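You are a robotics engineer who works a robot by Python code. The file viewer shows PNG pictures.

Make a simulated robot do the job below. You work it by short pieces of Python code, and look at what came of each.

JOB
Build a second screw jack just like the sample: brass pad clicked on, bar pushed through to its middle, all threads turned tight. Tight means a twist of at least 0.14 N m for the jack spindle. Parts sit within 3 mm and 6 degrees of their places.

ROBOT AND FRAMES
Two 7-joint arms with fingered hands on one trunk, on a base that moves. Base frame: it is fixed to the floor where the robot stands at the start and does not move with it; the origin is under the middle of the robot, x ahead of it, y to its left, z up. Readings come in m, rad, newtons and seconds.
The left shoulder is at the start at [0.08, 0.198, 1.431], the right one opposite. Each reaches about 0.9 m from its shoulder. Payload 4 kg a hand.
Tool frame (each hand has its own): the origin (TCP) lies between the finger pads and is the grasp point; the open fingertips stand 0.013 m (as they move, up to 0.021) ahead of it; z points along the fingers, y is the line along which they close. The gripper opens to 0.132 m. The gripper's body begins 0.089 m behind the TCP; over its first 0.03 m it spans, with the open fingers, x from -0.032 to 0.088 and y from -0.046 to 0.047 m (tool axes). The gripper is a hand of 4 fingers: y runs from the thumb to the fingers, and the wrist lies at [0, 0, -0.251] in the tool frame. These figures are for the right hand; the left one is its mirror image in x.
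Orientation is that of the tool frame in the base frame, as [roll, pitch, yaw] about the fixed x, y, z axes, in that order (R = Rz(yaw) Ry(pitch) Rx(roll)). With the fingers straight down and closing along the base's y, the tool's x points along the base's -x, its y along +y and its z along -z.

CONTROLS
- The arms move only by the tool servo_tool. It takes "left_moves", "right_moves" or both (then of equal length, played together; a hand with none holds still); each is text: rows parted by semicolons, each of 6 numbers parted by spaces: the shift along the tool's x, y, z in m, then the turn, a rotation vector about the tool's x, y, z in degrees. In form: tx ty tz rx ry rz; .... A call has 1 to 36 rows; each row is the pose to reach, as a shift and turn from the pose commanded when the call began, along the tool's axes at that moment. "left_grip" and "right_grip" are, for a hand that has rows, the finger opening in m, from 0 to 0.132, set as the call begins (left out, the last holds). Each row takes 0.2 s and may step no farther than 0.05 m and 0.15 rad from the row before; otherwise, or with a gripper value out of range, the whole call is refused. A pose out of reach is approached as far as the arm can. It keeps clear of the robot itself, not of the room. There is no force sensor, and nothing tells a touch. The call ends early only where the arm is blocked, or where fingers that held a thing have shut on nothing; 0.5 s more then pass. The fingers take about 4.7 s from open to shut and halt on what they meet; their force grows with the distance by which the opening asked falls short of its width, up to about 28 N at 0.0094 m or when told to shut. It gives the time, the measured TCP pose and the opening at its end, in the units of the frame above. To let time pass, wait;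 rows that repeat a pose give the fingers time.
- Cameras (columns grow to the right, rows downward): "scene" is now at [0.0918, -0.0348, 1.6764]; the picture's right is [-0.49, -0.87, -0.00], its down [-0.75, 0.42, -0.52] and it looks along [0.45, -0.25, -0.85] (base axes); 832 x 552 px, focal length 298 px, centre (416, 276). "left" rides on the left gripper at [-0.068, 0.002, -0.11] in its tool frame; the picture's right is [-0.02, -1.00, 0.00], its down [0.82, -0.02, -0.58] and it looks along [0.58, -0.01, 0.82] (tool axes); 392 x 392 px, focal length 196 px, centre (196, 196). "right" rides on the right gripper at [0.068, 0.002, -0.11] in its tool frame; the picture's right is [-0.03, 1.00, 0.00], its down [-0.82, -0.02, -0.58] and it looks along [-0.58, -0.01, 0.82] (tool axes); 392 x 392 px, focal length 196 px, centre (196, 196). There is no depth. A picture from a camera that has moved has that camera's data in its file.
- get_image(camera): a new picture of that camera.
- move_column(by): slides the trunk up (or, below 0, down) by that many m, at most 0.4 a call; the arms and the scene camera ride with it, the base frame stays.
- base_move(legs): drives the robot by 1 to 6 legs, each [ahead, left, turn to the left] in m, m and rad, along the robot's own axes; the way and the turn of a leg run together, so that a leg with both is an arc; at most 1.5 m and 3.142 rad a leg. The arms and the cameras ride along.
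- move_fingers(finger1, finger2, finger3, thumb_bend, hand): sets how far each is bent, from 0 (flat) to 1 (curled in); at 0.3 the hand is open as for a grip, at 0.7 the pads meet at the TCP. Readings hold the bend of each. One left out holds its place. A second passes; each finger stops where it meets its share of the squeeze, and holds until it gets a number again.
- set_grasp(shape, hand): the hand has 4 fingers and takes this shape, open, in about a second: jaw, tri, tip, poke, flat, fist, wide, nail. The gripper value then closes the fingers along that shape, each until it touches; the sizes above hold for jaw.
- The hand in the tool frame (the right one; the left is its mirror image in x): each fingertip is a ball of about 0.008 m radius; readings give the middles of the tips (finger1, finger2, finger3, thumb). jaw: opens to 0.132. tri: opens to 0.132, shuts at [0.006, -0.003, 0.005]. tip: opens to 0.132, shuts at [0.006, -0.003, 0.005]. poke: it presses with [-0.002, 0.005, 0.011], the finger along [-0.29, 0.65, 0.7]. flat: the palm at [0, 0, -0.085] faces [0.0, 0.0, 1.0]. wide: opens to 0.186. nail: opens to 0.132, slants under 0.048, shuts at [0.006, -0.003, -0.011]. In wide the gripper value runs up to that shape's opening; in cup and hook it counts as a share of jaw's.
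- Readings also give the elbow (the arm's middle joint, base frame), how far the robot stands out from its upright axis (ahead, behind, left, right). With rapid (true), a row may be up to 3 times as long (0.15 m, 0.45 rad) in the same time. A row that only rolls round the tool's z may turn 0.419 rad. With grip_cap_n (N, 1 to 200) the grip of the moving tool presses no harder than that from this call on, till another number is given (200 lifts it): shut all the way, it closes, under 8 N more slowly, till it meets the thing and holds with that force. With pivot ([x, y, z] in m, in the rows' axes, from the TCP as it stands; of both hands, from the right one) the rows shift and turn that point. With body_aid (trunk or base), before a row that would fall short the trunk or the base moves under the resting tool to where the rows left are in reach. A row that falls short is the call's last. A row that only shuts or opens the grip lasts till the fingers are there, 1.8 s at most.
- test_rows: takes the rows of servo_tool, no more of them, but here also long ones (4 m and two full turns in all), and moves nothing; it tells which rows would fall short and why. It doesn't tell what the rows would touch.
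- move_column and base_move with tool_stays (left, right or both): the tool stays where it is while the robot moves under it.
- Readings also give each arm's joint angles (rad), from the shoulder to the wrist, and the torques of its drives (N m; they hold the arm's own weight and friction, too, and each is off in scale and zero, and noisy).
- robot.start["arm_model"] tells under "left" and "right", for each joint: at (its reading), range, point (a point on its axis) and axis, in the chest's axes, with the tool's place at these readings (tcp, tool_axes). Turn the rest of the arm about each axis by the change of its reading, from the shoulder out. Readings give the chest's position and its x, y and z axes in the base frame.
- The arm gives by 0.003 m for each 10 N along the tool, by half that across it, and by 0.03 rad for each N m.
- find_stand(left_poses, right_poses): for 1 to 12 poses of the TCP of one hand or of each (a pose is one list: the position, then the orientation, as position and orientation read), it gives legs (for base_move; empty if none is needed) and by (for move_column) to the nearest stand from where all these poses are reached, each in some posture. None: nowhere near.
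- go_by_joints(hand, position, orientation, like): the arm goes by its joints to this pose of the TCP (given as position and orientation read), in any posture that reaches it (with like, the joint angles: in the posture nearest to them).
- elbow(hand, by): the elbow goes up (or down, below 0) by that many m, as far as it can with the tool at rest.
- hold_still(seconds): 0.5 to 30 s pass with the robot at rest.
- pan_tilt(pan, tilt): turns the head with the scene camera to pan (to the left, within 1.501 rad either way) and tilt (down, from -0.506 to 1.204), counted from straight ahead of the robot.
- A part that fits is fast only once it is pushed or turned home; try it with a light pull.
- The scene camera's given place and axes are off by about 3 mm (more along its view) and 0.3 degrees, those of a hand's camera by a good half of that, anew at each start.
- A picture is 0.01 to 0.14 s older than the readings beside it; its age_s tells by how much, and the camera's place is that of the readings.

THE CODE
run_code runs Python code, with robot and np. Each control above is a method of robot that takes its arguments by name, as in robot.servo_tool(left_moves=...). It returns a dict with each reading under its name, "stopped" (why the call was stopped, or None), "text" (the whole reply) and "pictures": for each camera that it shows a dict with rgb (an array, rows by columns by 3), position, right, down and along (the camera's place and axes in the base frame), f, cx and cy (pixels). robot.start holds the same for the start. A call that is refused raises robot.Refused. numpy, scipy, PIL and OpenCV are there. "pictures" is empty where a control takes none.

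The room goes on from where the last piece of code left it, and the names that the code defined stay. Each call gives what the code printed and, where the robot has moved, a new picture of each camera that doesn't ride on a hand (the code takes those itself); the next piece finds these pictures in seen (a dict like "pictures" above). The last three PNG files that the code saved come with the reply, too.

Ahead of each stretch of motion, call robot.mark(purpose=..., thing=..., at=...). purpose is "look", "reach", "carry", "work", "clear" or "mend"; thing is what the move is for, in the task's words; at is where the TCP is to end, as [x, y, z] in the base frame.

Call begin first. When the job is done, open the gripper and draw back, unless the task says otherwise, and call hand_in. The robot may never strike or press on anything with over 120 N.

Request:
begin()

```text
The code runs in /workdir/runs/start0.
t: 0.0
left_position: [0.4557, -0.0516, 0.9866]
left_orientation: [-3.14, 0.0, -3.139]
left_width: 0.132
left_shape: jaw
left_bend: [0.3, 0.3, 0.3, 0.3]
left_fingertips: [[-0.018, 0.074, 0.005], [0.0178, 0.0733, 0.0047], [0.0182, -0.0741, 0.0052], [-0.018, -0.0735, 0.0051]]
left_joint angles: [-0.583, 0.173, 0.44, 1.374, 2.059, 2.625, -2.07]
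left_joint torques: [-0.34, 12.93, 10.61, 6.56, -0.03, -0.07, -0.11]
left_elbow: [0.2079, 0.1122, 1.1488]
right_position: [0.2675, -0.3734, 0.9864]
right_orientation: [-3.141, 0.001, -3.14]
right_width: 0.1319
right_shape: jaw
right_bend: [0.3, 0.3, 0.3, 0.3]
right_fingertips: [[0.0176, 0.0731, 0.0044], [-0.0176, 0.0744, 0.0052], [-0.0179, -0.074, 0.005], [0.0182, -0.0736, 0.005]]
right_joint angles: [0.752, -0.686, 0.892, 1.796, 2.018, 2.672, -0.305]
right_joint torques: [-0.03, 3.49, 6.99, 5.8, -0.04, -0.02, 0.0]
right_elbow: [0.0525, -0.1716, 1.1439]
trunk travel left (down, up): [-0.84, 0.0]
robot x, y, heading: [0.001, -0.0029, -0.004]
stands out: [0.551, 0.275, 0.29, 0.456]
chest position: [0.002, -0.0017, 1.4298]
chest axes: [[1.0, 0.0, -0.0014], [0.0, 1.0, 0.0009], [0.0014, -0.0009, 1.0]]
head pan, tilt: [-0.511, 1.023]
at 0 s; pictures: scene
```

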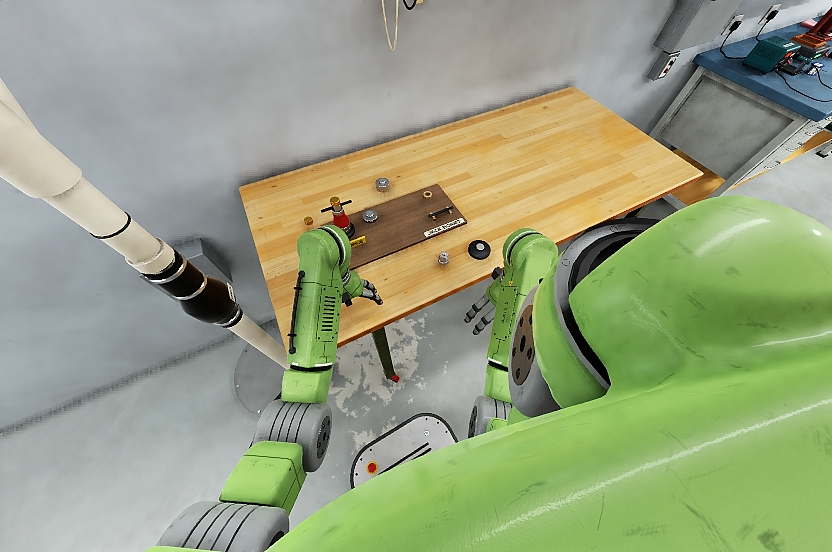

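```python
from PIL import Image
import cv2
print(robot.start.keys())
print(robot.start['arm_model'])
P=robot.start['pictures']
print({k:{kk:vv for kk,vv in v.items() if kk!='rgb'} for k,v in P.items()})
im=P['scene']['rgb']
Image.fromarray(im[150:330,270:530]).resize((1300,900),Image.LANCZOS).save('a.png')
for c in ['left','right']:
    r=robot.get_image(camera=c)
    p=r['pictures'][c]
    print({kk:vv for kk,vv in p.items() if kk!='rgb'})
    Image.fromarray(p['rgb']).resize((1176,1176),Image.LANCZOS).save(c+'.png')
```

```text
dict_keys(['stopped', 'text', 't', 'left_position', 'left_orientation', 'left_width', 'left_shape', 'left_bend', 'left_fingertips', 'left_joint angles', 'left_joint torques', 'left_elbow', 'right_position', 'right_orientation', 'right_width', 'right_shape', 'right_bend', 'right_fingertips', 'right_joint angles', 'right_joint torques', 'right_elbow', 'trunk travel left (down, up)', 'robot x, y, heading', 'stands out', 'chest position', 'chest axes', 'head pan, tilt', 'pictures', 'arm_model'])
{'left': {'at': [-0.58259, 0.17261, 0.44035, 1.37357, 2.05931, 2.6241, -2.07031], 'range': [[-1.8675, 1.8675], [-1.15192, 2.16421], [-0.45379, 1.65806], [0.03491, 2.56563], [-2.86234, 2.86234], [-2.86234, 2.86234], [-3.00197, 3.00197]], 'point': [[0.0779, 0.1989, 0.1001], [0.078, 0.1988, 0.0001], [0.1024, 0.1828, -0.1653], [0.2078, 0.1133, -0.2817], [0.2946, 0.0562, -0.2751], [0.4529, -0.0482, -0.191], [0.4531, -0.0484, -0.261]], 'axis': [[-0.0014, 0.0009, 1.0], [-0.5502, -0.8351, 0.0], [-0.5502, -0.8351, 0.0], [-0.5502, -0.8351, 0.0], [-0.7634, 0.5029, -0.4054], [-0.4171, 0.7615, 0.4962], [-0.0026, 0.0038, 1.0]], 'slides': [False, False, False, False, False, False, False], 'tcp': [0.4536, -0.0491, -0.4423], 'tool_axes': [[-1.0, -0.0013, -0.0026], [-0.0013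, 1.0, -0.0038], [0.0026, -0.0038, -1.0]]}, 'right': {'at': [0.75189, -0.68522, 0.89221, 1.79612, 2.01708, 2.6721, -0.30561], 'range': [[-1.8675, 1.8675], [-1.15192, 2.16421], [-0.45379, 1.65806], [0.03491, 2.56563], [-2.86234, 2.86234], [-2.86234, 2.86234], [-3.00197, 3.00197]], 'point': [[0.0779, -0.1962, 0.1005], [0.078, -0.1962, 0.0004], [0.0006, -0.1238, -0.1298], [0.0518, -0.1716, -0.2866], [0.1275, -0.2424, -0.2783], [0.265, -0.371, -0.191], [0.2652, -0.3711, -0.261]], 'axis': [[0.0014, -0.0009, -1.0], [-0.6831, -0.7304, -0.0003], [-0.6831, -0.7304, -0.0003], [-0.6831, -0.7304, -0.0003], [0.6626, -0.6199, 0.4204], [0.8267, -0.2612, -0.4983], [0.0019, -0.0009, -1.0]], 'slides': [False, False, False, False, False, False, False], 'tcp': [0.2655, -0.3713, -0.4424], 'tool_axes': [[-1.0, 0.0001, -0.0019], [0.0001, 1.0, -0.0009], [0.0019, -0.0009, -1.0]]}}
{'scene': {'position': array([ 0.0918, -0.0348,  1.6764]), 'right': array([-4.888e-01, -8.724e-01, -1.000e-04]), 'down': array([-0.7457,  0.4179, -0.5189]), 'along': array([ 0.4527, -0.2535, -0.8549]), 'f': 297.5, 'cx': 416.0, 'cy': 276.0, 'age_s': 0.05}, 'right': {'position': array([ 0.1998, -0.3741,  1.0962]), 'right': array([ 0.0253,  0.9997, -0.0018]), 'down': array([ 0.8174, -0.0196,  0.5757]), 'along': array([ 0.5755, -0.0159, -0.8176]), 'f': 195.9, 'cx': 196.0, 'cy': 196.0, 'age_s': 0.027}, 'left': {'position': array([ 0.5225, -0.0461,  1.0952]), 'right': array([ 0.0258, -0.9996,  0.0018]), 'down': array([-0.8156, -0.02  ,  0.5783]), 'along': array([-0.5782, -0.0164, -0.8157]), 'f': 195.9, 'cx': 196.0, 'cy': 196.0, 'age_s': 0.041}}
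{'position': array([ 0.5225, -0.0461,  1.0952]), 'right': array([ 0.0258, -0.9996,  0.0018]), 'down': array([-0.8156, -0.02  ,  0.5783]), 'along': array([-0.5782, -0.0164, -0.8157]), 'f': 195.9, 'cx': 196.0, 'cy': 196.0, 'age_s': 0.041}
{'position': array([ 0.1998, -0.3741,  1.0962]), 'right': array([ 0.0253,  0.9997, -0.0018]), 'down': array([ 0.8174, -0.0196,  0.5757]), 'along': array([ 0.5755, -0.0159, -0.8176]), 'f': 195.9, 'cx': 196.0, 'cy': 196.0, 'age_s': 0.027}
at 0 s; pictures: a.png, left.png, right.png
```

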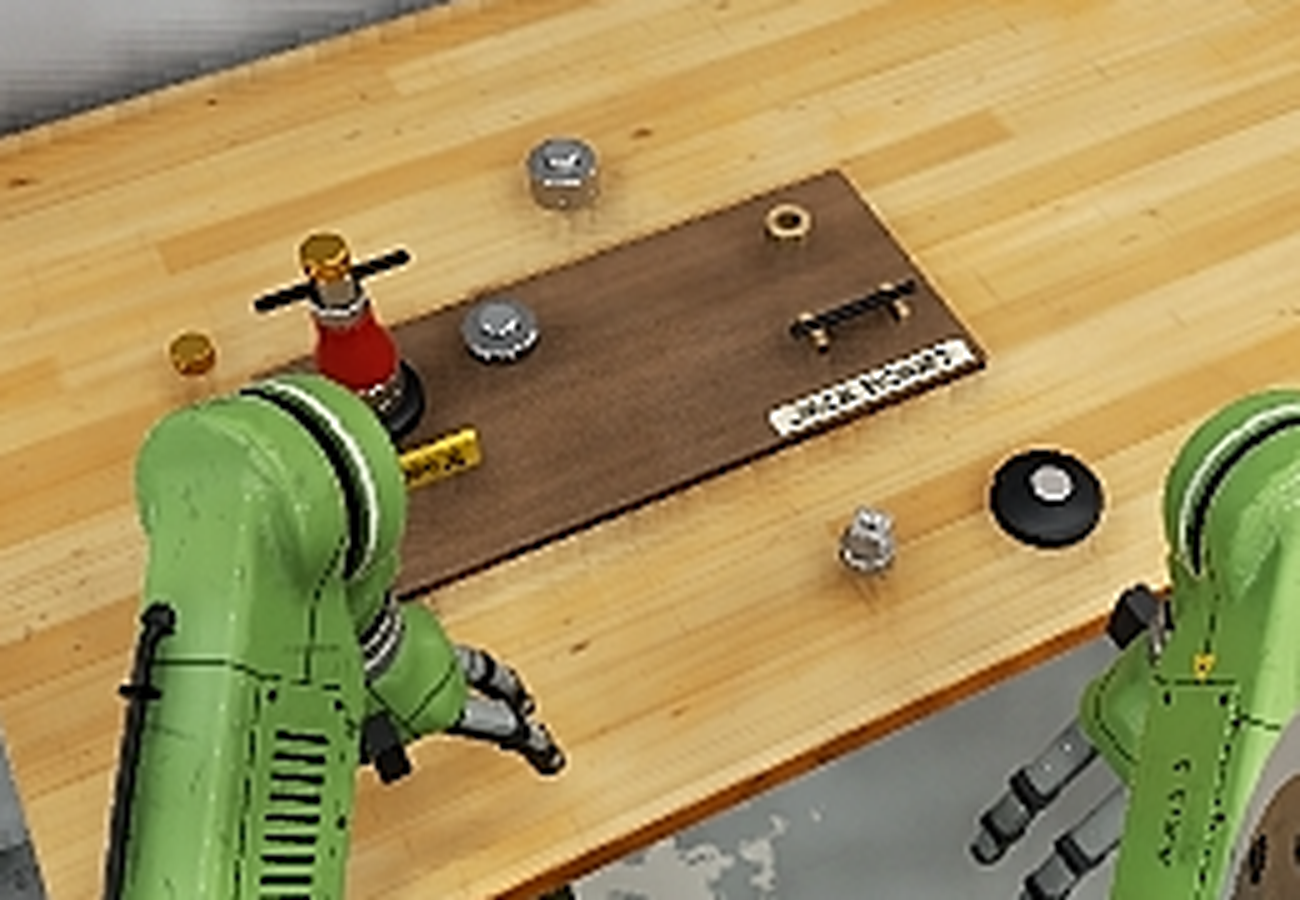

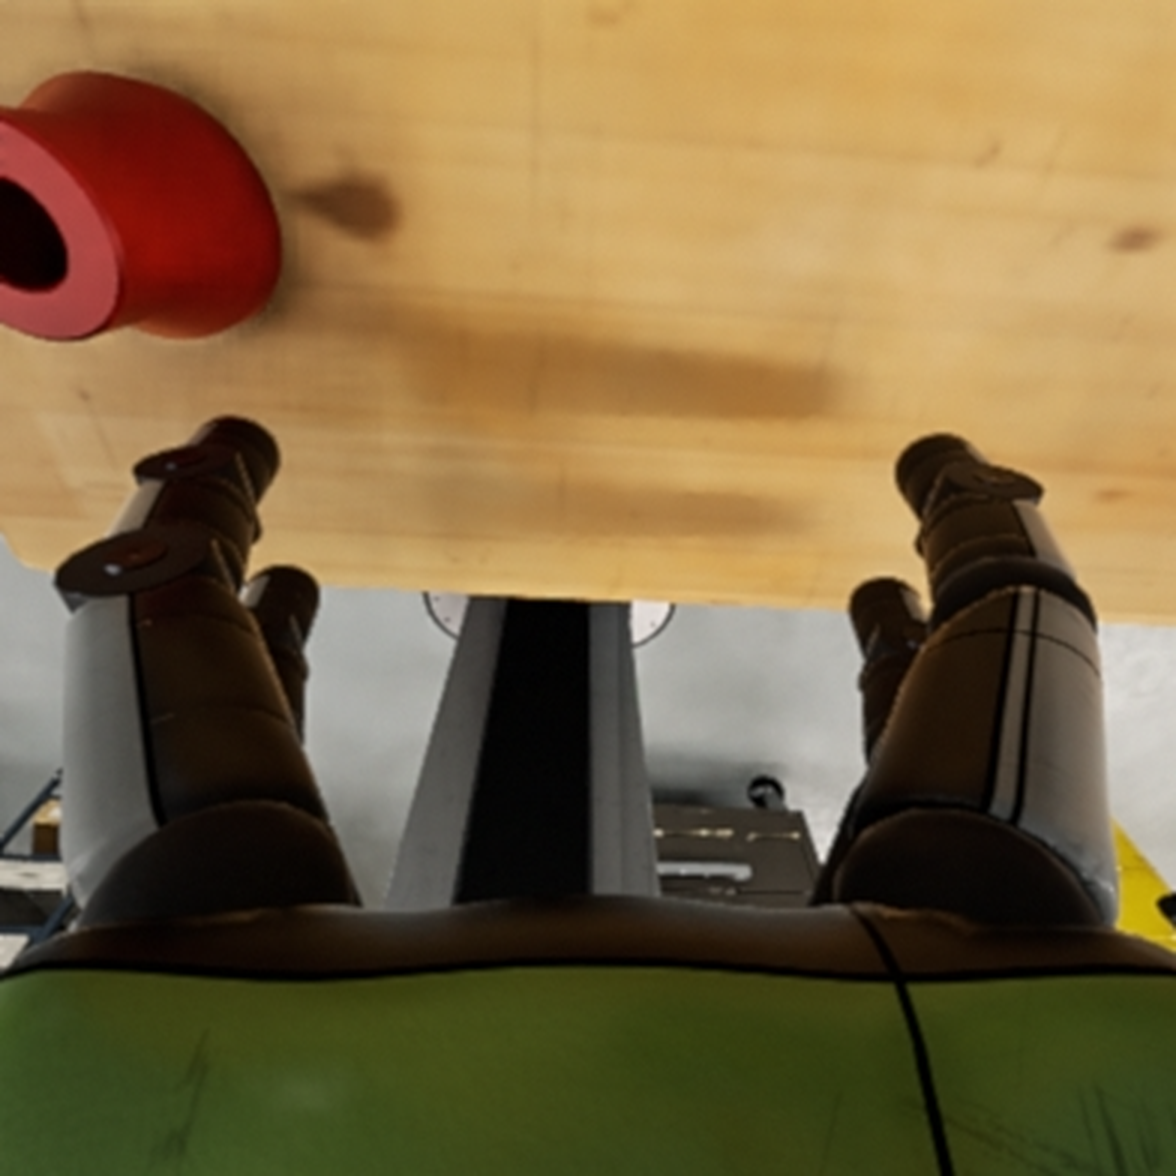

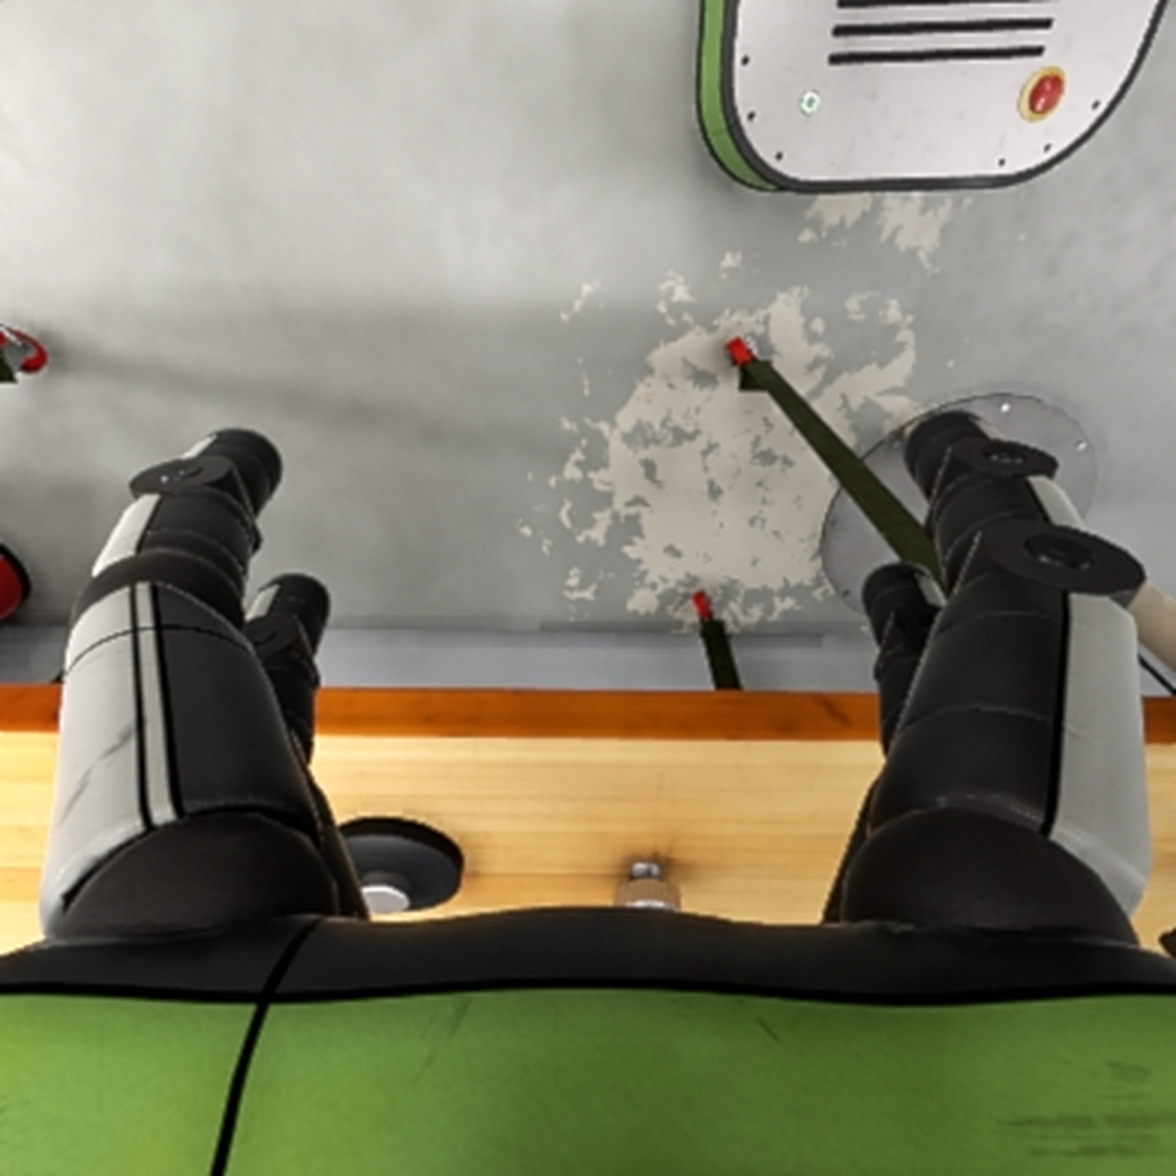

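```python
from scipy.spatial.transform import Rotation as Rot
np.set_printoptions(precision=4,suppress=True,linewidth=150)
def ray(p,u,v):
    d=p['along']+p['right']*(u-p['cx'])/p['f']+p['down']*(v-p['cy'])/p['f']
    return np.array(p['position']),d/np.linalg.norm(d)
def onz(p,u,v,z):
    o,d=ray(p,u,v); return o+d*(z-o[2])/d[2]
def proj(p,X):
    X=np.asarray(X,float)-p['position']
    return np.stack([p['cx']+p['f']*(X@p['right'])/(X@p['along']),p['cy']+p['f']*(X@p['down'])/(X@p['along'])],-1)
def tri(*obs):
    A=np.zeros((3,3));b=np.zeros(3)
    for p,u,v in obs:
        o,d=ray(p,u,v);M=np.eye(3)-np.outer(d,d);A+=M;b+=M@o
    X=np.linalg.solve(A,b)
    return X,[np.linalg.norm(np.cross(X-ray(p,u,v)[0],ray(p,u,v)[1])) for p,u,v in obs]
def snap(c,n=4):
    acc=None
    for i in range(n):
        r=robot.get_image(camera=c);p=r['pictures'][c]
        acc=p['rgb'].astype(float) if acc is None else acc+p['rgb']
    p=dict(p);p['rgb']=(acc/n+.5).astype(np.uint8)
    return p
from PIL import ImageDraw
def crop(p,u0,v0,u1,v1,s,name,grid=10,pts=None):
    im=Image.fromarray(p['rgb'][v0:v1,u0:u1]).resize(((u1-u0)*s,(v1-v0)*s),Image.BICUBIC)
    d=ImageDraw.Draw(im)
    if grid:
        for u in range((u0//grid+1)*grid,u1,grid):
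            d.line([((u-u0)*s,0),((u-u0)*s,8)],fill=(0,0,255));d.text(((u-u0)*s+2,8),str(u),fill=(0,0,255))
        for v in range((v0//grid+1)*grid,v1,grid):
            d.line([(0,(v-v0)*s),(8,(v-v0)*s)],fill=(0,0,255));d.text((10,(v-v0)*s-5),str(v),fill=(0,0,255))
    if pts is not None:
        for q in np.reshape(proj(p,pts),(-1,2)):
            x,y=(q[0]-u0)*s,(q[1]-v0)*s
            d.ellipse([x-1,y-1,x+1,y+1],fill=(0,255,0))
    im.save(name)
S0=snap('scene',8);L0=snap('left');R0=snap('right')
crop(S0,295,170,405,255,12,'a.png')
crop(S0,405,180,505,275,12,'b.png')
print(tri((S0,270+1051/5,150+483/5),(R0,382/3,899/3)))
# table front edge
for z in [.8,.82,.84,.86,.88]:
    print(z,onz(R0,200,736/3,z),onz(L0,250,606/3,z),onz(S0,270+800/5,150+748/5,z))
```

```text
(array([ 0.4697, -0.4723,  0.9561]), [np.float64(0.003913676868619684), np.float64(0.0039136768686194685)])
0.8 [ 0.5441 -0.3743  0.8   ] [ 0.3019 -0.1544  0.8   ] [ 0.4542 -0.2905  0.8   ]
0.82 [ 0.5208 -0.3743  0.82  ] [ 0.3168 -0.1471  0.82  ] [ 0.4459 -0.2846  0.82  ]
0.84 [ 0.4976 -0.3743  0.84  ] [ 0.3318 -0.1397  0.84  ] [ 0.4377 -0.2788  0.84  ]
0.86 [ 0.4743 -0.3742  0.86  ] [ 0.3467 -0.1324  0.86  ] [ 0.4294 -0.273   0.86  ]
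0.88 [ 0.4511 -0.3742  0.88  ] [ 0.3617 -0.125   0.88  ] [ 0.4211 -0.2671  0.88  ]
at 0 s; pictures: a.png, b.png
```

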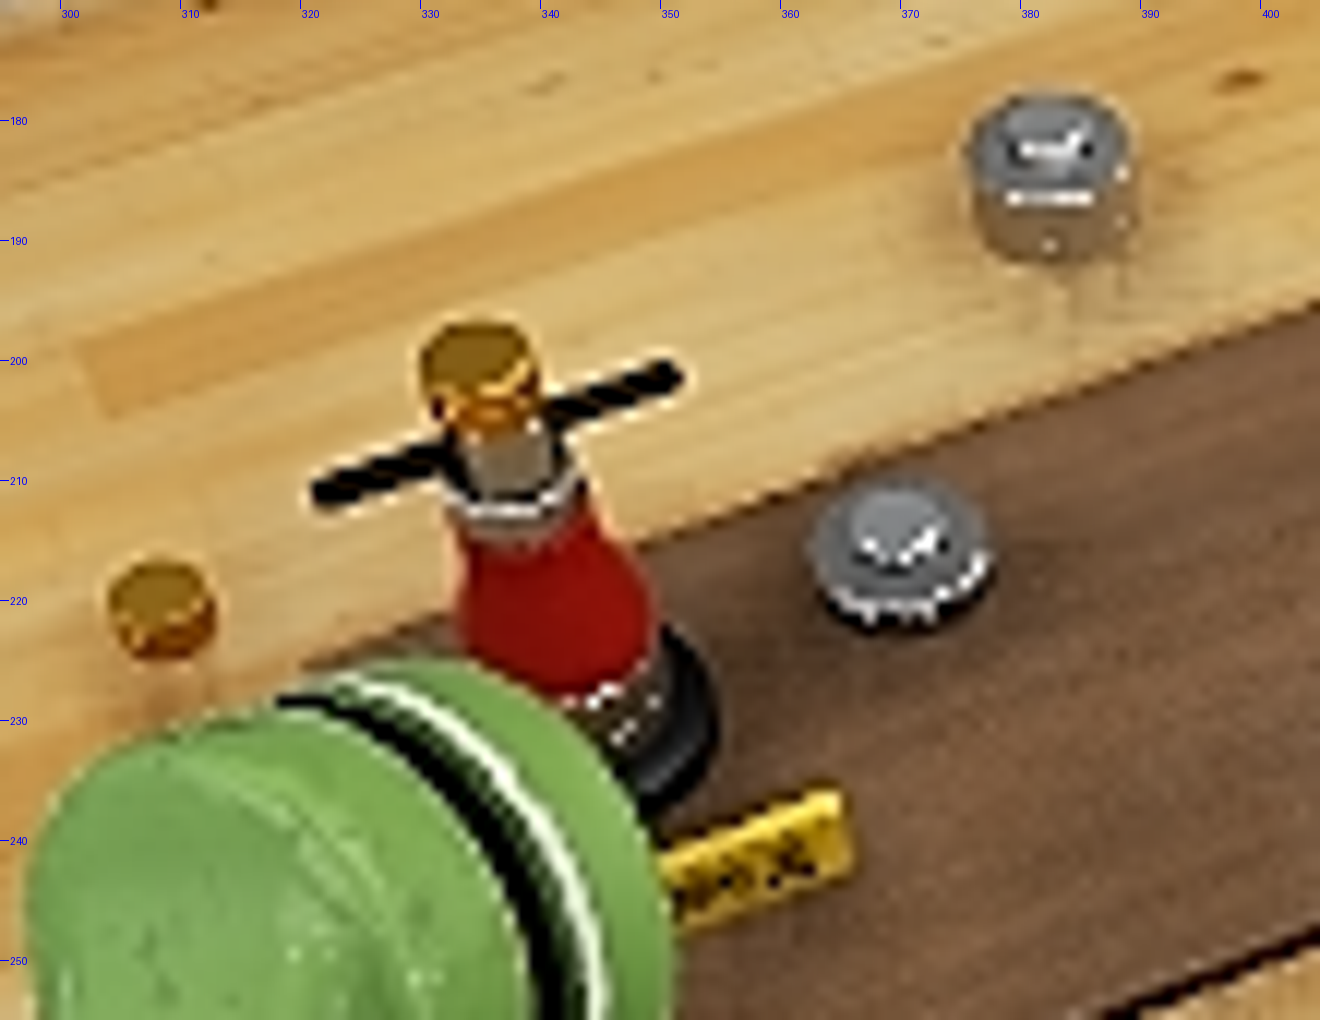

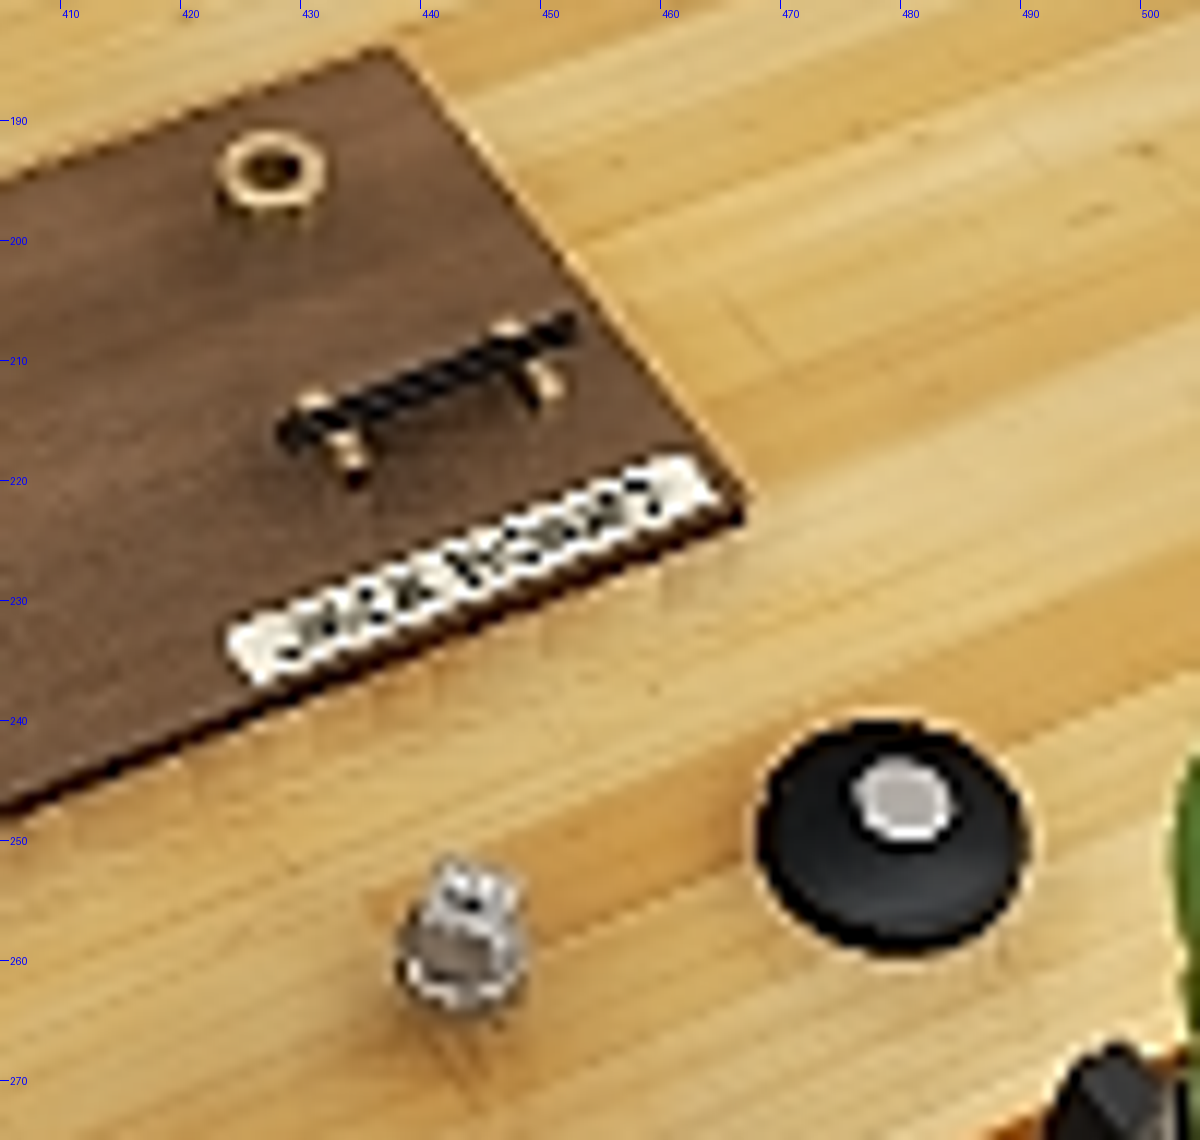

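```python
for z in [.9,.91,.92,.93,.94]:
    print(z,onz(R0,20,733/3,z),onz(R0,200,738/3,z),onz(L0,130,593/3,z),onz(L0,250,606/3,z),onz(S0,270+800/5,150+748/5,z),onz(S0,270+500/5,150+885/5,z))
zt=.925
for n,u,v,z in [('foot',479.3,250,zt+.005),('spindle',443.3,262,zt+.01),('ring',427.6,194.2,zt+.02),('bar1',428.5,216,zt+.025),('bar2',453,207,zt+.025),('knurl',370,216,zt+.02),('tall',382.5,183,zt+.025),('pad',308.3,219.5,zt+.015),('sample',343,230,zt+.015),('b1',437,184,zt+.006),('b2',467,222,zt+.006),('b3',320,225.5,zt+.006),('tc1',239,187,zt),('tc2',573,87,zt),('tc3',703,173,zt)]:
    print(n,onz(S0,u,v,z))
print(onz(L0,150/3,205/3,zt),onz(L0,280/3,240/3,zt))
for z in [1.02,1.04,1.06,1.08]: print(onz(S0,334.8,199.8,z))
```

```text
0.9 [ 0.4194 -0.6416  0.9   ] [ 0.4293 -0.3742  0.9   ] [0.3796 0.0309 0.9   ] [ 0.3766 -0.1177  0.9   ] [ 0.4129 -0.2613  0.9   ] [ 0.4212 -0.0734  0.9   ]
0.91 [ 0.4082 -0.628   0.91  ] [ 0.4176 -0.3742  0.91  ] [0.387 0.027 0.91 ] [ 0.3841 -0.114   0.91  ] [ 0.4087 -0.2584  0.91  ] [ 0.417  -0.0729  0.91  ]
0.92 [ 0.397  -0.6143  0.92  ] [ 0.4059 -0.3742  0.92  ] [0.3943 0.023  0.92  ] [ 0.3916 -0.1104  0.92  ] [ 0.4046 -0.2555  0.92  ] [ 0.4127 -0.0724  0.92  ]
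0.93 [ 0.3859 -0.6007  0.93  ] [ 0.3942 -0.3742  0.93  ] [0.4016 0.0191 0.93  ] [ 0.399  -0.1067  0.93  ] [ 0.4005 -0.2525  0.93  ] [ 0.4085 -0.0719  0.93  ]
0.94 [ 0.3747 -0.5871  0.94  ] [ 0.3825 -0.3742  0.94  ] [0.4089 0.0151 0.94  ] [ 0.4065 -0.103   0.94  ] [ 0.3963 -0.2496  0.94  ] [ 0.4042 -0.0714  0.94  ]
foot [ 0.4734 -0.4733  0.93  ]
spindle [ 0.4872 -0.3501  0.935 ]
ring [ 0.7477 -0.4481  0.945 ]
bar1 [ 0.6558 -0.3973  0.95  ]
bar2 [ 0.6504 -0.4886  0.95  ]
knurl [ 0.7534 -0.2326  0.945 ]
tall [ 0.8687 -0.3346  0.95  ]
pad [ 0.8428 -0.0514  0.94  ]
sample [ 0.7458 -0.1337  0.94  ]
b1 [ 0.7882 -0.5117  0.931 ]
b2 [ 0.5859 -0.5041  0.931 ]
b3 [ 0.8083 -0.0765  0.931 ]
tc1 [1.13   0.1161 0.925 ]
tc2 [ 1.048  -1.4357  0.925 ]
tc3 [ 0.3581 -1.4142  0.925 ]
[0.5131 0.0596 0.925 ] [0.5065 0.0302 0.925 ]
[ 0.7983 -0.1461  1.02  ]
[ 0.7768 -0.1427  1.04  ]
[ 0.7553 -0.1393  1.06  ]
[ 0.7338 -0.1359  1.08  ]
at 0 s; pictures: none, as the robot has not moved
```

```python
print('leg',onz(S0,395,378,0.03),onz(R0,740/3,352/3,0.03), onz(R0,20/3,350/3,0.03))
print('base',onz(R0,900/3,190/3,0.25),onz(R0,700/3,60/3,0.25),onz(S0,410,417,.25))
def Rdown(a):  # tool x points at azimuth a (deg), fingers down
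    a=np.radians(a);x=np.array([np.cos(a),np.sin(a),0]);z=np.array([0,0,-1.]);return np.stack([x,np.cross(z,x),z],1)
def eul(R): return list(Rot.from_matrix(R).as_euler('xyz'))
def pose6(p,R): return [float(v) for v in list(p)+eul(R)]
lp=[pose6([.753,-.233,.945],Rdown(90)),pose6([.843,-.051,.94],Rdown(90)),pose6([.5,.055,.98],Rdown(90)),pose6([.473,-.473,.95],Rdown(90)),pose6([.473,-.473,1.12],Rdown(90)),pose6([.487,-.35,.98],Rdown(90)),pose6([.653,-.44,.95],Rdown(90))]
print(robot.find_stand(left_poses=lp))
AM=robot.start['arm_model']
def fk(h,q,full=False):
    m=AM[h];R=np.eye(3);t=np.zeros(3);pts=[]
    for i in range(7):
        a=np.array(m['axis'][i]);a=a/np.linalg.norm(a);p=np.array(m['point'][i])
        pts.append(R@p+t)
        Ri=Rot.from_rotvec(a*(q[i]-m['at'][i])).as_matrix()
        t=R@(p-Ri@p)+t;R=R@Ri
    T=R@np.array(m['tcp'])+t;RR=R@np.array(m['tool_axes']).T
    return (T,RR,np.array(pts)) if full else (T,RR)
pts=np.array(AM['left']['point']);print(np.linalg.norm(np.diff(pts,axis=0),axis=1),np.linalg.norm(pts[5]-pts[3]))
```

```text
leg [ 0.4609 -0.1123  0.03  ] [ 0.4577 -0.1195  0.03  ] [ 0.4234 -1.3642  0.03  ]
base [ 0.2246 -0.0043  0.25  ] [ 0.1022 -0.2523  0.25  ] [ 0.2332 -0.0838  0.25  ]
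{'stopped': None, 'text': 'legs: [[0.15, -0.225, 0.0], [0.0, 0.0, -0.524]]\nby: 0.0', 'legs': [[0.15, -0.225, 0.0], [0.0, 0.0, -0.524]], 'by': 0.0, 'pictures': {}}
[0.1    0.168  0.1717 0.1041 0.2074 0.07  ] 0.3072177566482771
at 0 s; pictures: scene
```

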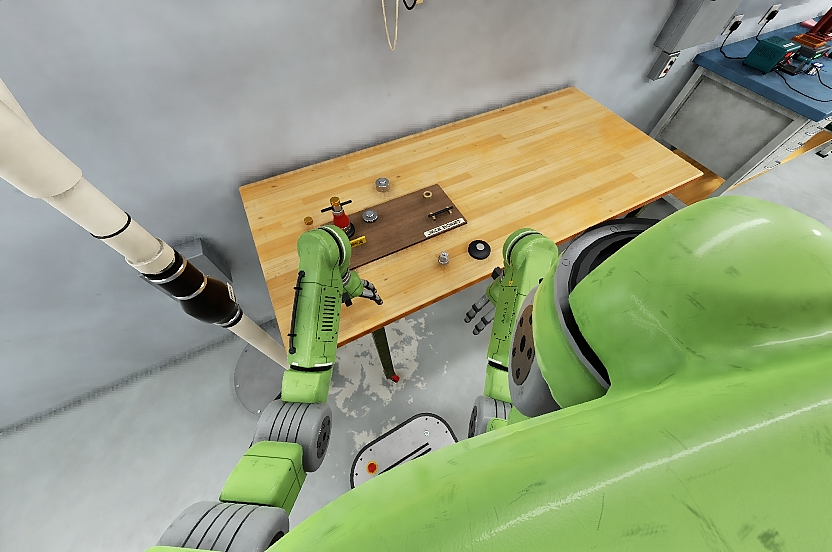

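```python
X,e=tri((S0,372,467),(R0,1043/3,93/3));print(X,e)
X2,e=tri((S0,427,433),(R0,810/3,102/3));print(X2,e)
for u,v in [(697,30),(700,130),(730,175),(780,191),(980,188),(1060,163),(1130,90),(1165,5)]:
    print(onz(R0,u/3,v/3,X2[2]-.02))
ST=dict(robot.start)
def upd(r):
    for k,v in r.items():
        if k not in('pictures',): ST[k]=v
    return r
def cur(h):
    return np.array(ST[h+'_position']),Rot.from_euler('xyz',ST[h+'_orientation']).as_matrix()
def rows_from(p0,R0_,poses):
    out=[];prev=np.zeros(3)
    for p,R in poses:
        t=R0_.T@(np.array(p)-p0);rv=Rot.from_matrix(R0_.T@R).as_rotvec();a=np.linalg.norm(rv)
        if a>1e-6:
            c=[rv/a*(a+2*np.pi*k) for k in(-1,0,1)];rv=min(c,key=lambda x:np.linalg.norm(x-prev))
        prev=rv
        out.append(' '.join(['%.5f'%x for x in t]+['%.3f'%x for x in np.degrees(rv)]))
    return '; '.join(out)
def path(p0,R0_,wps,v=.035,w=.135,n=None,smooth=0.12):
    # flowing path through waypoints, eased at both ends
    P=[np.array(p0)]+[np.array(p,float) for p,R in wps];Rs=[R0_]+[R for p,R in wps]
    rv=[Rot.from_matrix(Rs[i].T@Rs[i+1]).as_rotvec() for i in range(len(wps))]
    c=np.array([max(np.linalg.norm(P[i+1]-P[i])/v,np.linalg.norm(rv[i])/w,1e-6) for i in range(len(wps))]);T=np.r_[0,np.cumsum(c)]
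    if n is None: n=int(np.ceil(T[-1]+1.4)) if T[-1]>1 else (2 if T[-1]>.4 else 1)
    wt=np.ones(n)
    if n>=4: wt[0]=.5;wt[-1]=.35;wt[-2]=.75
    elif n==3: wt[:]=[.7,1,.5]
    s=np.cumsum(wt)/wt.sum()*T[-1];P=np.array(P);out=[]
    for x in s:
        i=min(np.searchsorted(T,x,side='right')-1,len(wps)-1);f=(x-T[i])/c[i]
        hw=min(0.8,x,T[-1]-x) if smooth else 0
        xs=np.linspace(x-hw,x+hw,9)
        out.append((np.array([np.interp(xs,T,P[:,k]).mean() for k in range(3)]),Rs[i]@Rot.from_rotvec(rv[i]*f).as_matrix()))
    return out
CMD={}
def show(h):
    p,R=cur(h)
    print(h,'t',ST['t'],'p',p,'az %.1f'%np.degrees(np.arctan2(R[1,0],R[0,0])),'z',R[:,2],'w',ST[h+'_width'],'\n  q',ST[h+'_joint angles'],'tau',ST[h+'_joint torques'],'\n  bend',ST[h+'_bend'],'tips',ST[h+'_fingertips'],'elbow',ST[h+'_elbow'],'stopped',ST['stopped'])
def play(h,poses,grip=None,**kw):
    p0,R0_=CMD.get(h) or cur(h)
    a={h+'_moves':rows_from(p0,R0_,poses)}
    if grip is not None:a[h+'_grip']=grip
    r=upd(robot.servo_tool(**a,**kw))
    CMD[h]=poses[-1] if not r['stopped'] else None
    if r['stopped']: print(r['text'][:600])
    show(h);p,R=cur(h)
    print('  err mm',(p-poses[-1][0])*1000,'deg',np.degrees(Rot.from_matrix(R@poses[-1][1].T).as_rotvec()))
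    return r
def go(h,wps,grip=None,v=.035,w=.135,n=None,test=False,**kw):
    p0,R0_=CMD.get(h) or cur(h)
    poses=path(p0,R0_,wps,v,w,n)
    if test:
        print(len(poses),robot.test_rows(**{h+'_moves':rows_from(p0,R0_,poses)})['text']);return
    return play(h,poses,grip,**kw)
W1=[([.455,-.045,1.07],Rdown(195)),([.455,.06,1.085],Rdown(300)),([.45,.25,1.08],Rdown(425))]
go('left',W1,test=True,w=.145)
```

```text
[0.143  0.1384 0.2356] [np.float64(0.005001358782089079), np.float64(0.005001358782089107)]
[ 0.1417 -0.1194  0.2271] [np.float64(0.0030349239473111446), np.float64(0.0030349239473110726)]
[ 0.0722 -0.2515  0.2071]
[ 0.16   -0.2408  0.2071]
[ 0.205  -0.2     0.2071]
[ 0.2231 -0.1355  0.2071]
[0.2263 0.1137 0.2071]
[0.2032 0.2025 0.2071]
[0.136  0.2535 0.2071]
[0.0652 0.2558 0.2071]
32 every row is in reach
left fingertips at the last pose, as now bent (base frame): [[0.509, 0.204, 1.075], [0.525, 0.237, 1.075], [0.391, 0.299, 1.075], [0.375, 0.267, 1.075]]
at 0 s; pictures: scene
```

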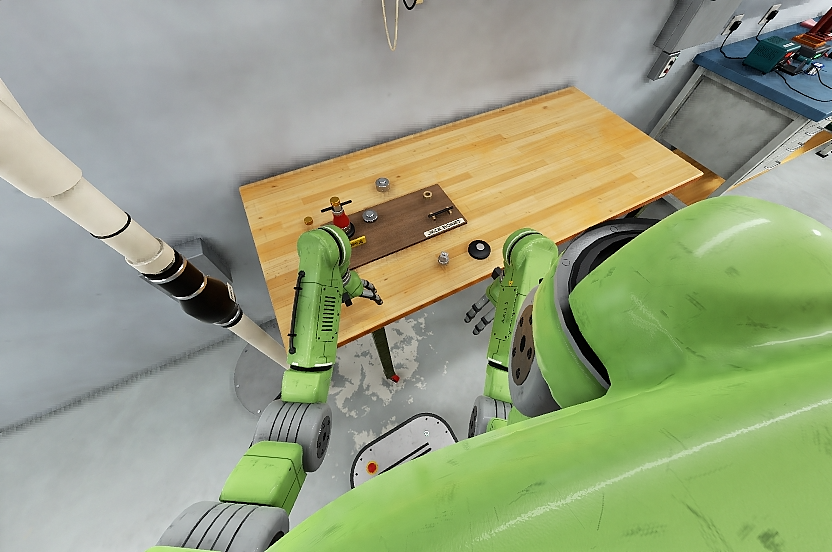

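```python
robot.mark(purpose='reach',thing='knurled spacer of the jack',at=[.753,-.233,.95])
W1=[([.465,-.06,1.04],Rdown(195)),([.52,-.10,1.06],Rdown(285)),([.565,-.13,1.06],Rdown(370))]
go('left',W1,test=True)
go('left',W1)
L1=snap('left');S1=snap('scene')
crop(L1,0,0,392,392,3,'a.png',20)
crop(S1,250,150,520,350,5,'b.png',20)
```

```text
26 every row is in reach
left fingertips at the last pose, as now bent (base frame): [[0.559, -0.204, 1.056], [0.595, -0.198, 1.056], [0.569, -0.052, 1.056], [0.534, -0.059, 1.056]]
left t 6.4 p [ 0.5636 -0.1298  1.0597] az 10.1 z [ 0.0004  0.0037 -1.    ] w 0.132 
  q [-0.595, 0.869, 0.024, 1.019, 2.18, 2.466, 1.382] tau [0.35, 19.95, 12.45, 6.29, 0.04, 0.1, -0.15] 
  bend [0.3, 0.3, 0.3, 0.3] tips [[-0.018, 0.074, 0.005], [0.0178, 0.0733, 0.0047], [0.0182, -0.0741, 0.0052], [-0.018, -0.0735, 0.0051]] elbow [0.3123, 0.0388, 1.2435] stopped None
  err mm [-1.4  0.2 -0.3] deg [ 0.2127 -0.0205  0.0842]
at 6 s; pictures: scene, a.png, b.png
```

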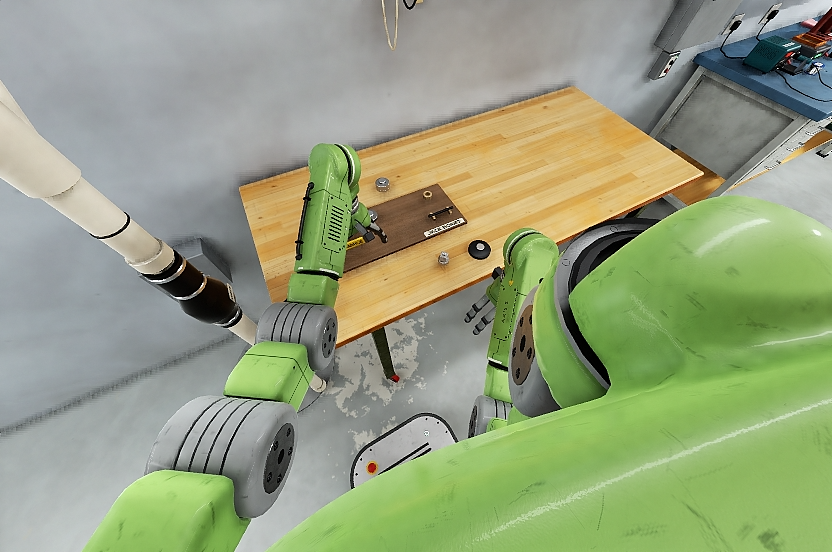

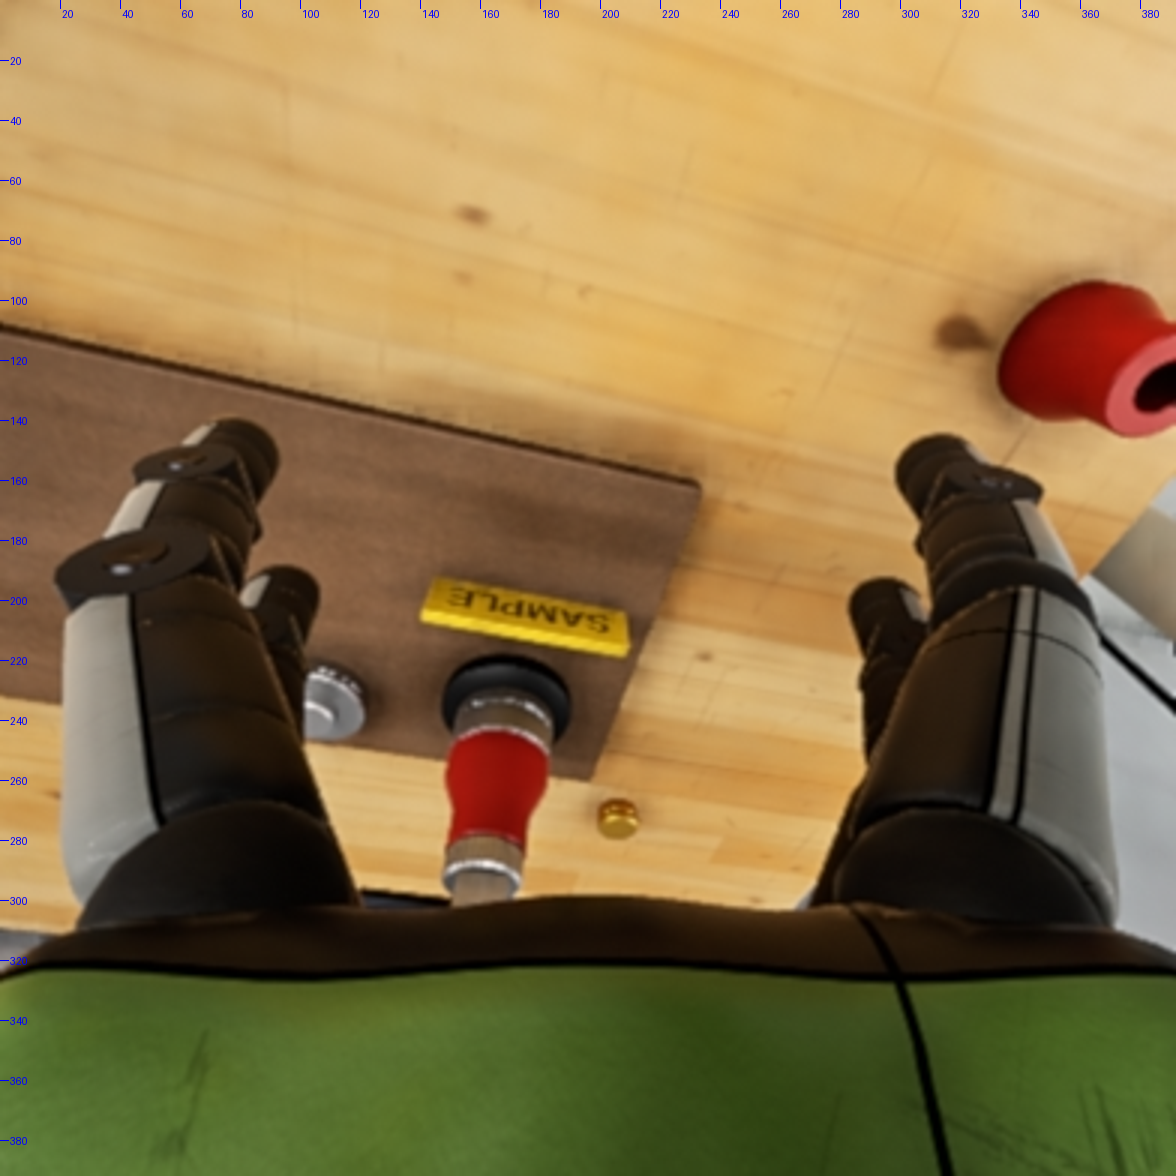

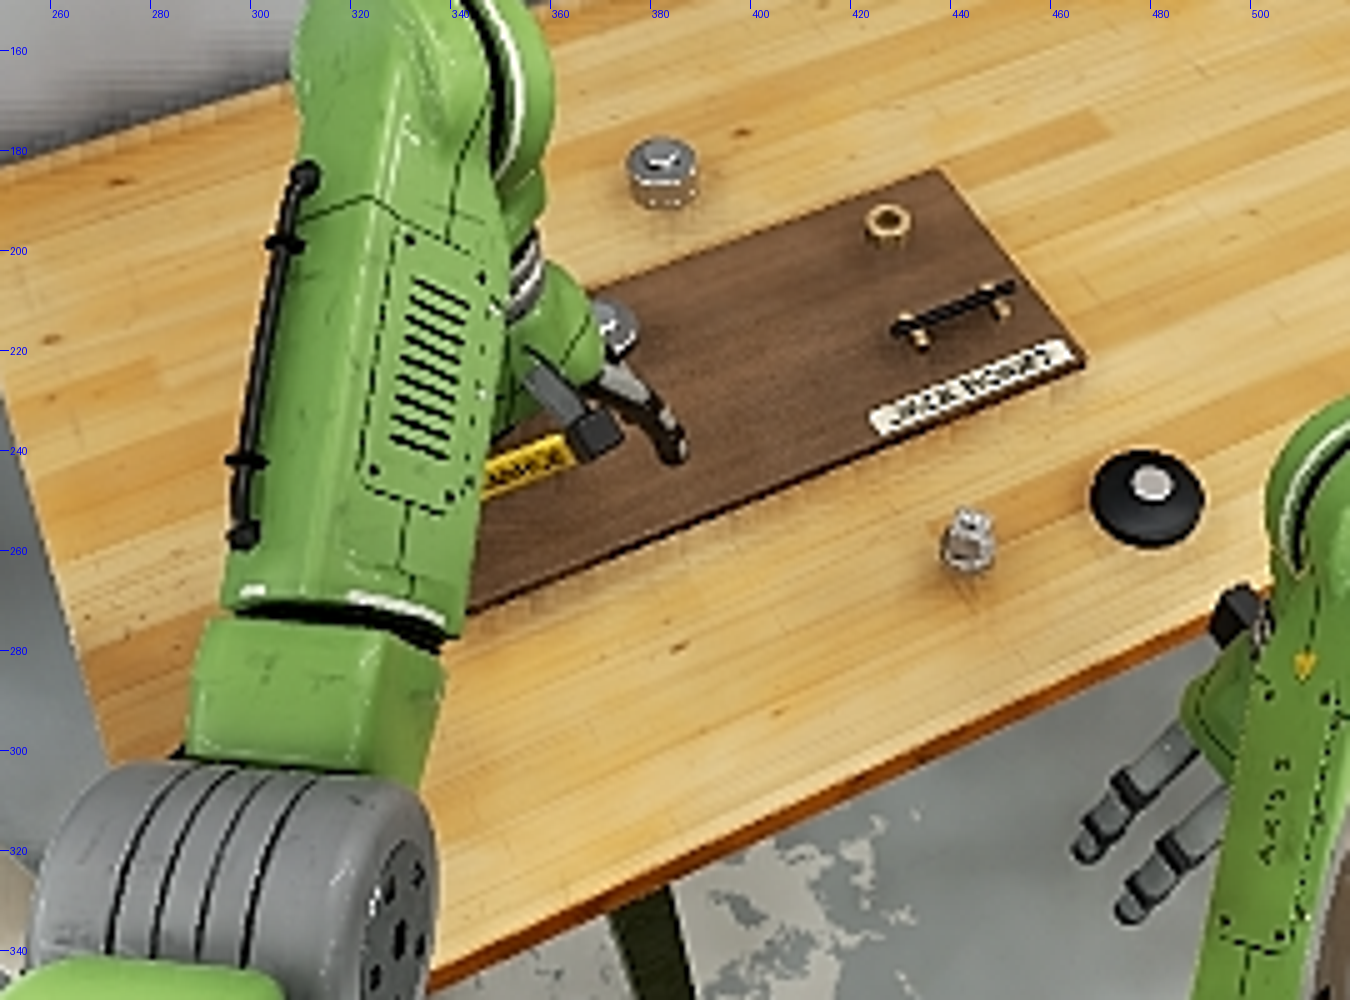

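```python
crop(L1,95,205,225,310,10,'a.png',10)
print('pad',tri((S0,308.3,219.5),(L1,619/3,824/3)))
print('corner',tri((S0,320,225.5),(L1,591/3,780/3)))
print('knot',tri((S1,250+680/5,150+647/5),(L0,1136/3,238/3)),tri((S1,250+680/5,150+647/5),(L1,473/3,214/3)),tri((L0,1136/3,238/3),(L1,473/3,214/3)))
print('knot2',tri((L0,355/3,205/3),(L1,958/3,332/3)))
```

```text
pad (array([ 0.8384, -0.0502,  0.9422]), [np.float64(0.0018594262757754727), np.float64(0.0018594262757752598)])
corner (array([ 0.8017, -0.0758,  0.9371]), [np.float64(0.0006673820879200439), np.float64(0.0006673820879201785)])
knot (array([ 0.5136, -0.1723,  0.9398]), [np.float64(0.0005494660430661401), np.float64(0.0005494660430660384)]) (array([ 0.5138, -0.1733,  0.9405]), [np.float64(0.0007193032779342626), np.float64(0.0007193032779342302)]) (array([ 0.5136, -0.1745,  0.9366]), [np.float64(0.0004617282208468565), np.float64(0.0004617282208470417)])
knot2 (array([0.5153, 0.0065, 0.9348]), [np.float64(0.00044776955785374994), np.float64(0.0004477695578536244)])
at 6 s; pictures: a.png
```

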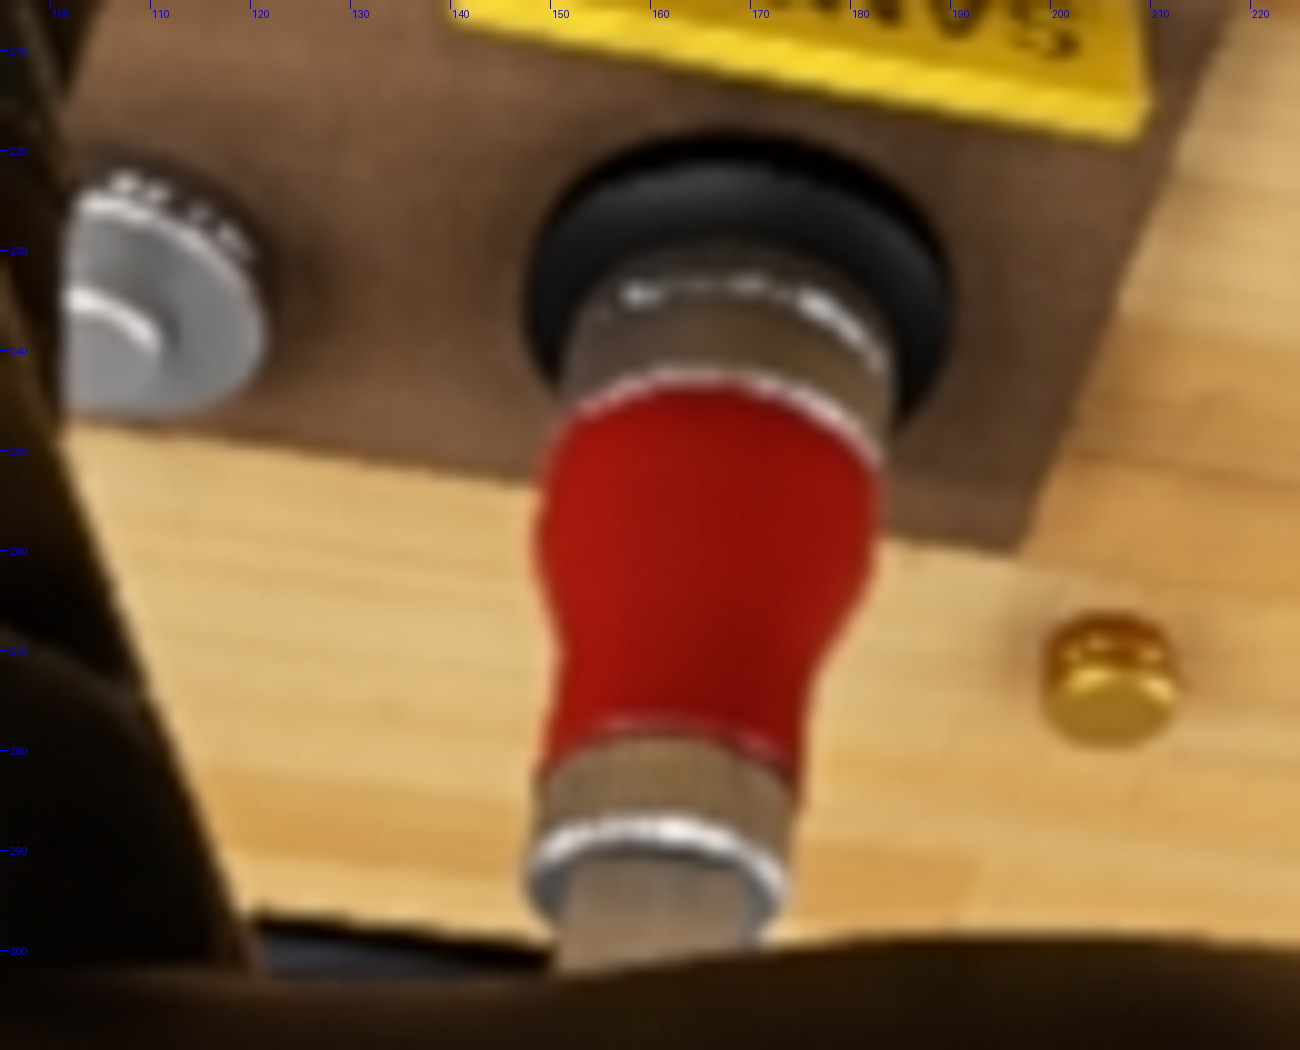

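```python
r=upd(robot.base_move(legs=[[0.16,-0.35,0],[0,0,-0.42]],tool_stays='left'))
print(r['text']);CMD.clear()
```

```text
t: 15.8
left_position: [0.5647, -0.1269, 1.0614]
left_orientation: [3.14, 0.001, 0.17]
left_width: 0.132
left_shape: jaw
left_bend: [0.3, 0.3, 0.3, 0.3]
left_fingertips: [[-0.018, 0.074, 0.005], [0.0178, 0.0733, 0.0047], [0.0182, -0.0741, 0.0052], [-0.018, -0.0735, 0.0051]]
left_joint angles: [0.112, -0.696, 1.447, 1.304, 1.871, 2.834, 0.386]
left_joint torques: [-0.28, 6.55, 11.46, 5.68, 0.01, 0.0, -0.12]
left_elbow: [0.2785, -0.152, 1.2038]
right_position: [0.4169, -0.7293, 0.9874]
right_orientation: [3.141, -0.002, 3.113]
right_width: 0.1319
right_shape: jaw
right_bend: [0.3, 0.3, 0.3, 0.3]
right_fingertips: [[0.0176, 0.0731, 0.0044], [-0.0176, 0.0744, 0.0052], [-0.0179, -0.074, 0.005], [0.0182, -0.0736, 0.005]]
right_joint angles: [0.752, -0.602, 0.768, 1.876, 1.906, 2.796, -0.415]
right_joint torques: [-0.04, 4.02, 6.88, 5.85, -0.09, -0.02, 0.0]
right_elbow: [0.2137, -0.5307, 1.1302]
trunk travel left (down, up): [-0.839, 0.001]
robot x, y, heading: [0.1614, -0.3489, -0.03]
stands out: [0.452, 0.275, 0.32, 0.456]
chest position: [0.1594, -0.3502, 1.4304]
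chest axes: [[0.9996, -0.028, -0.0007], [0.028, 0.9996, 0.0005], [0.0007, -0.0005, 1.0]]
head pan, tilt: [-0.511, 1.023]
cut short: leg 2
at 16 s; pictures: scene
```

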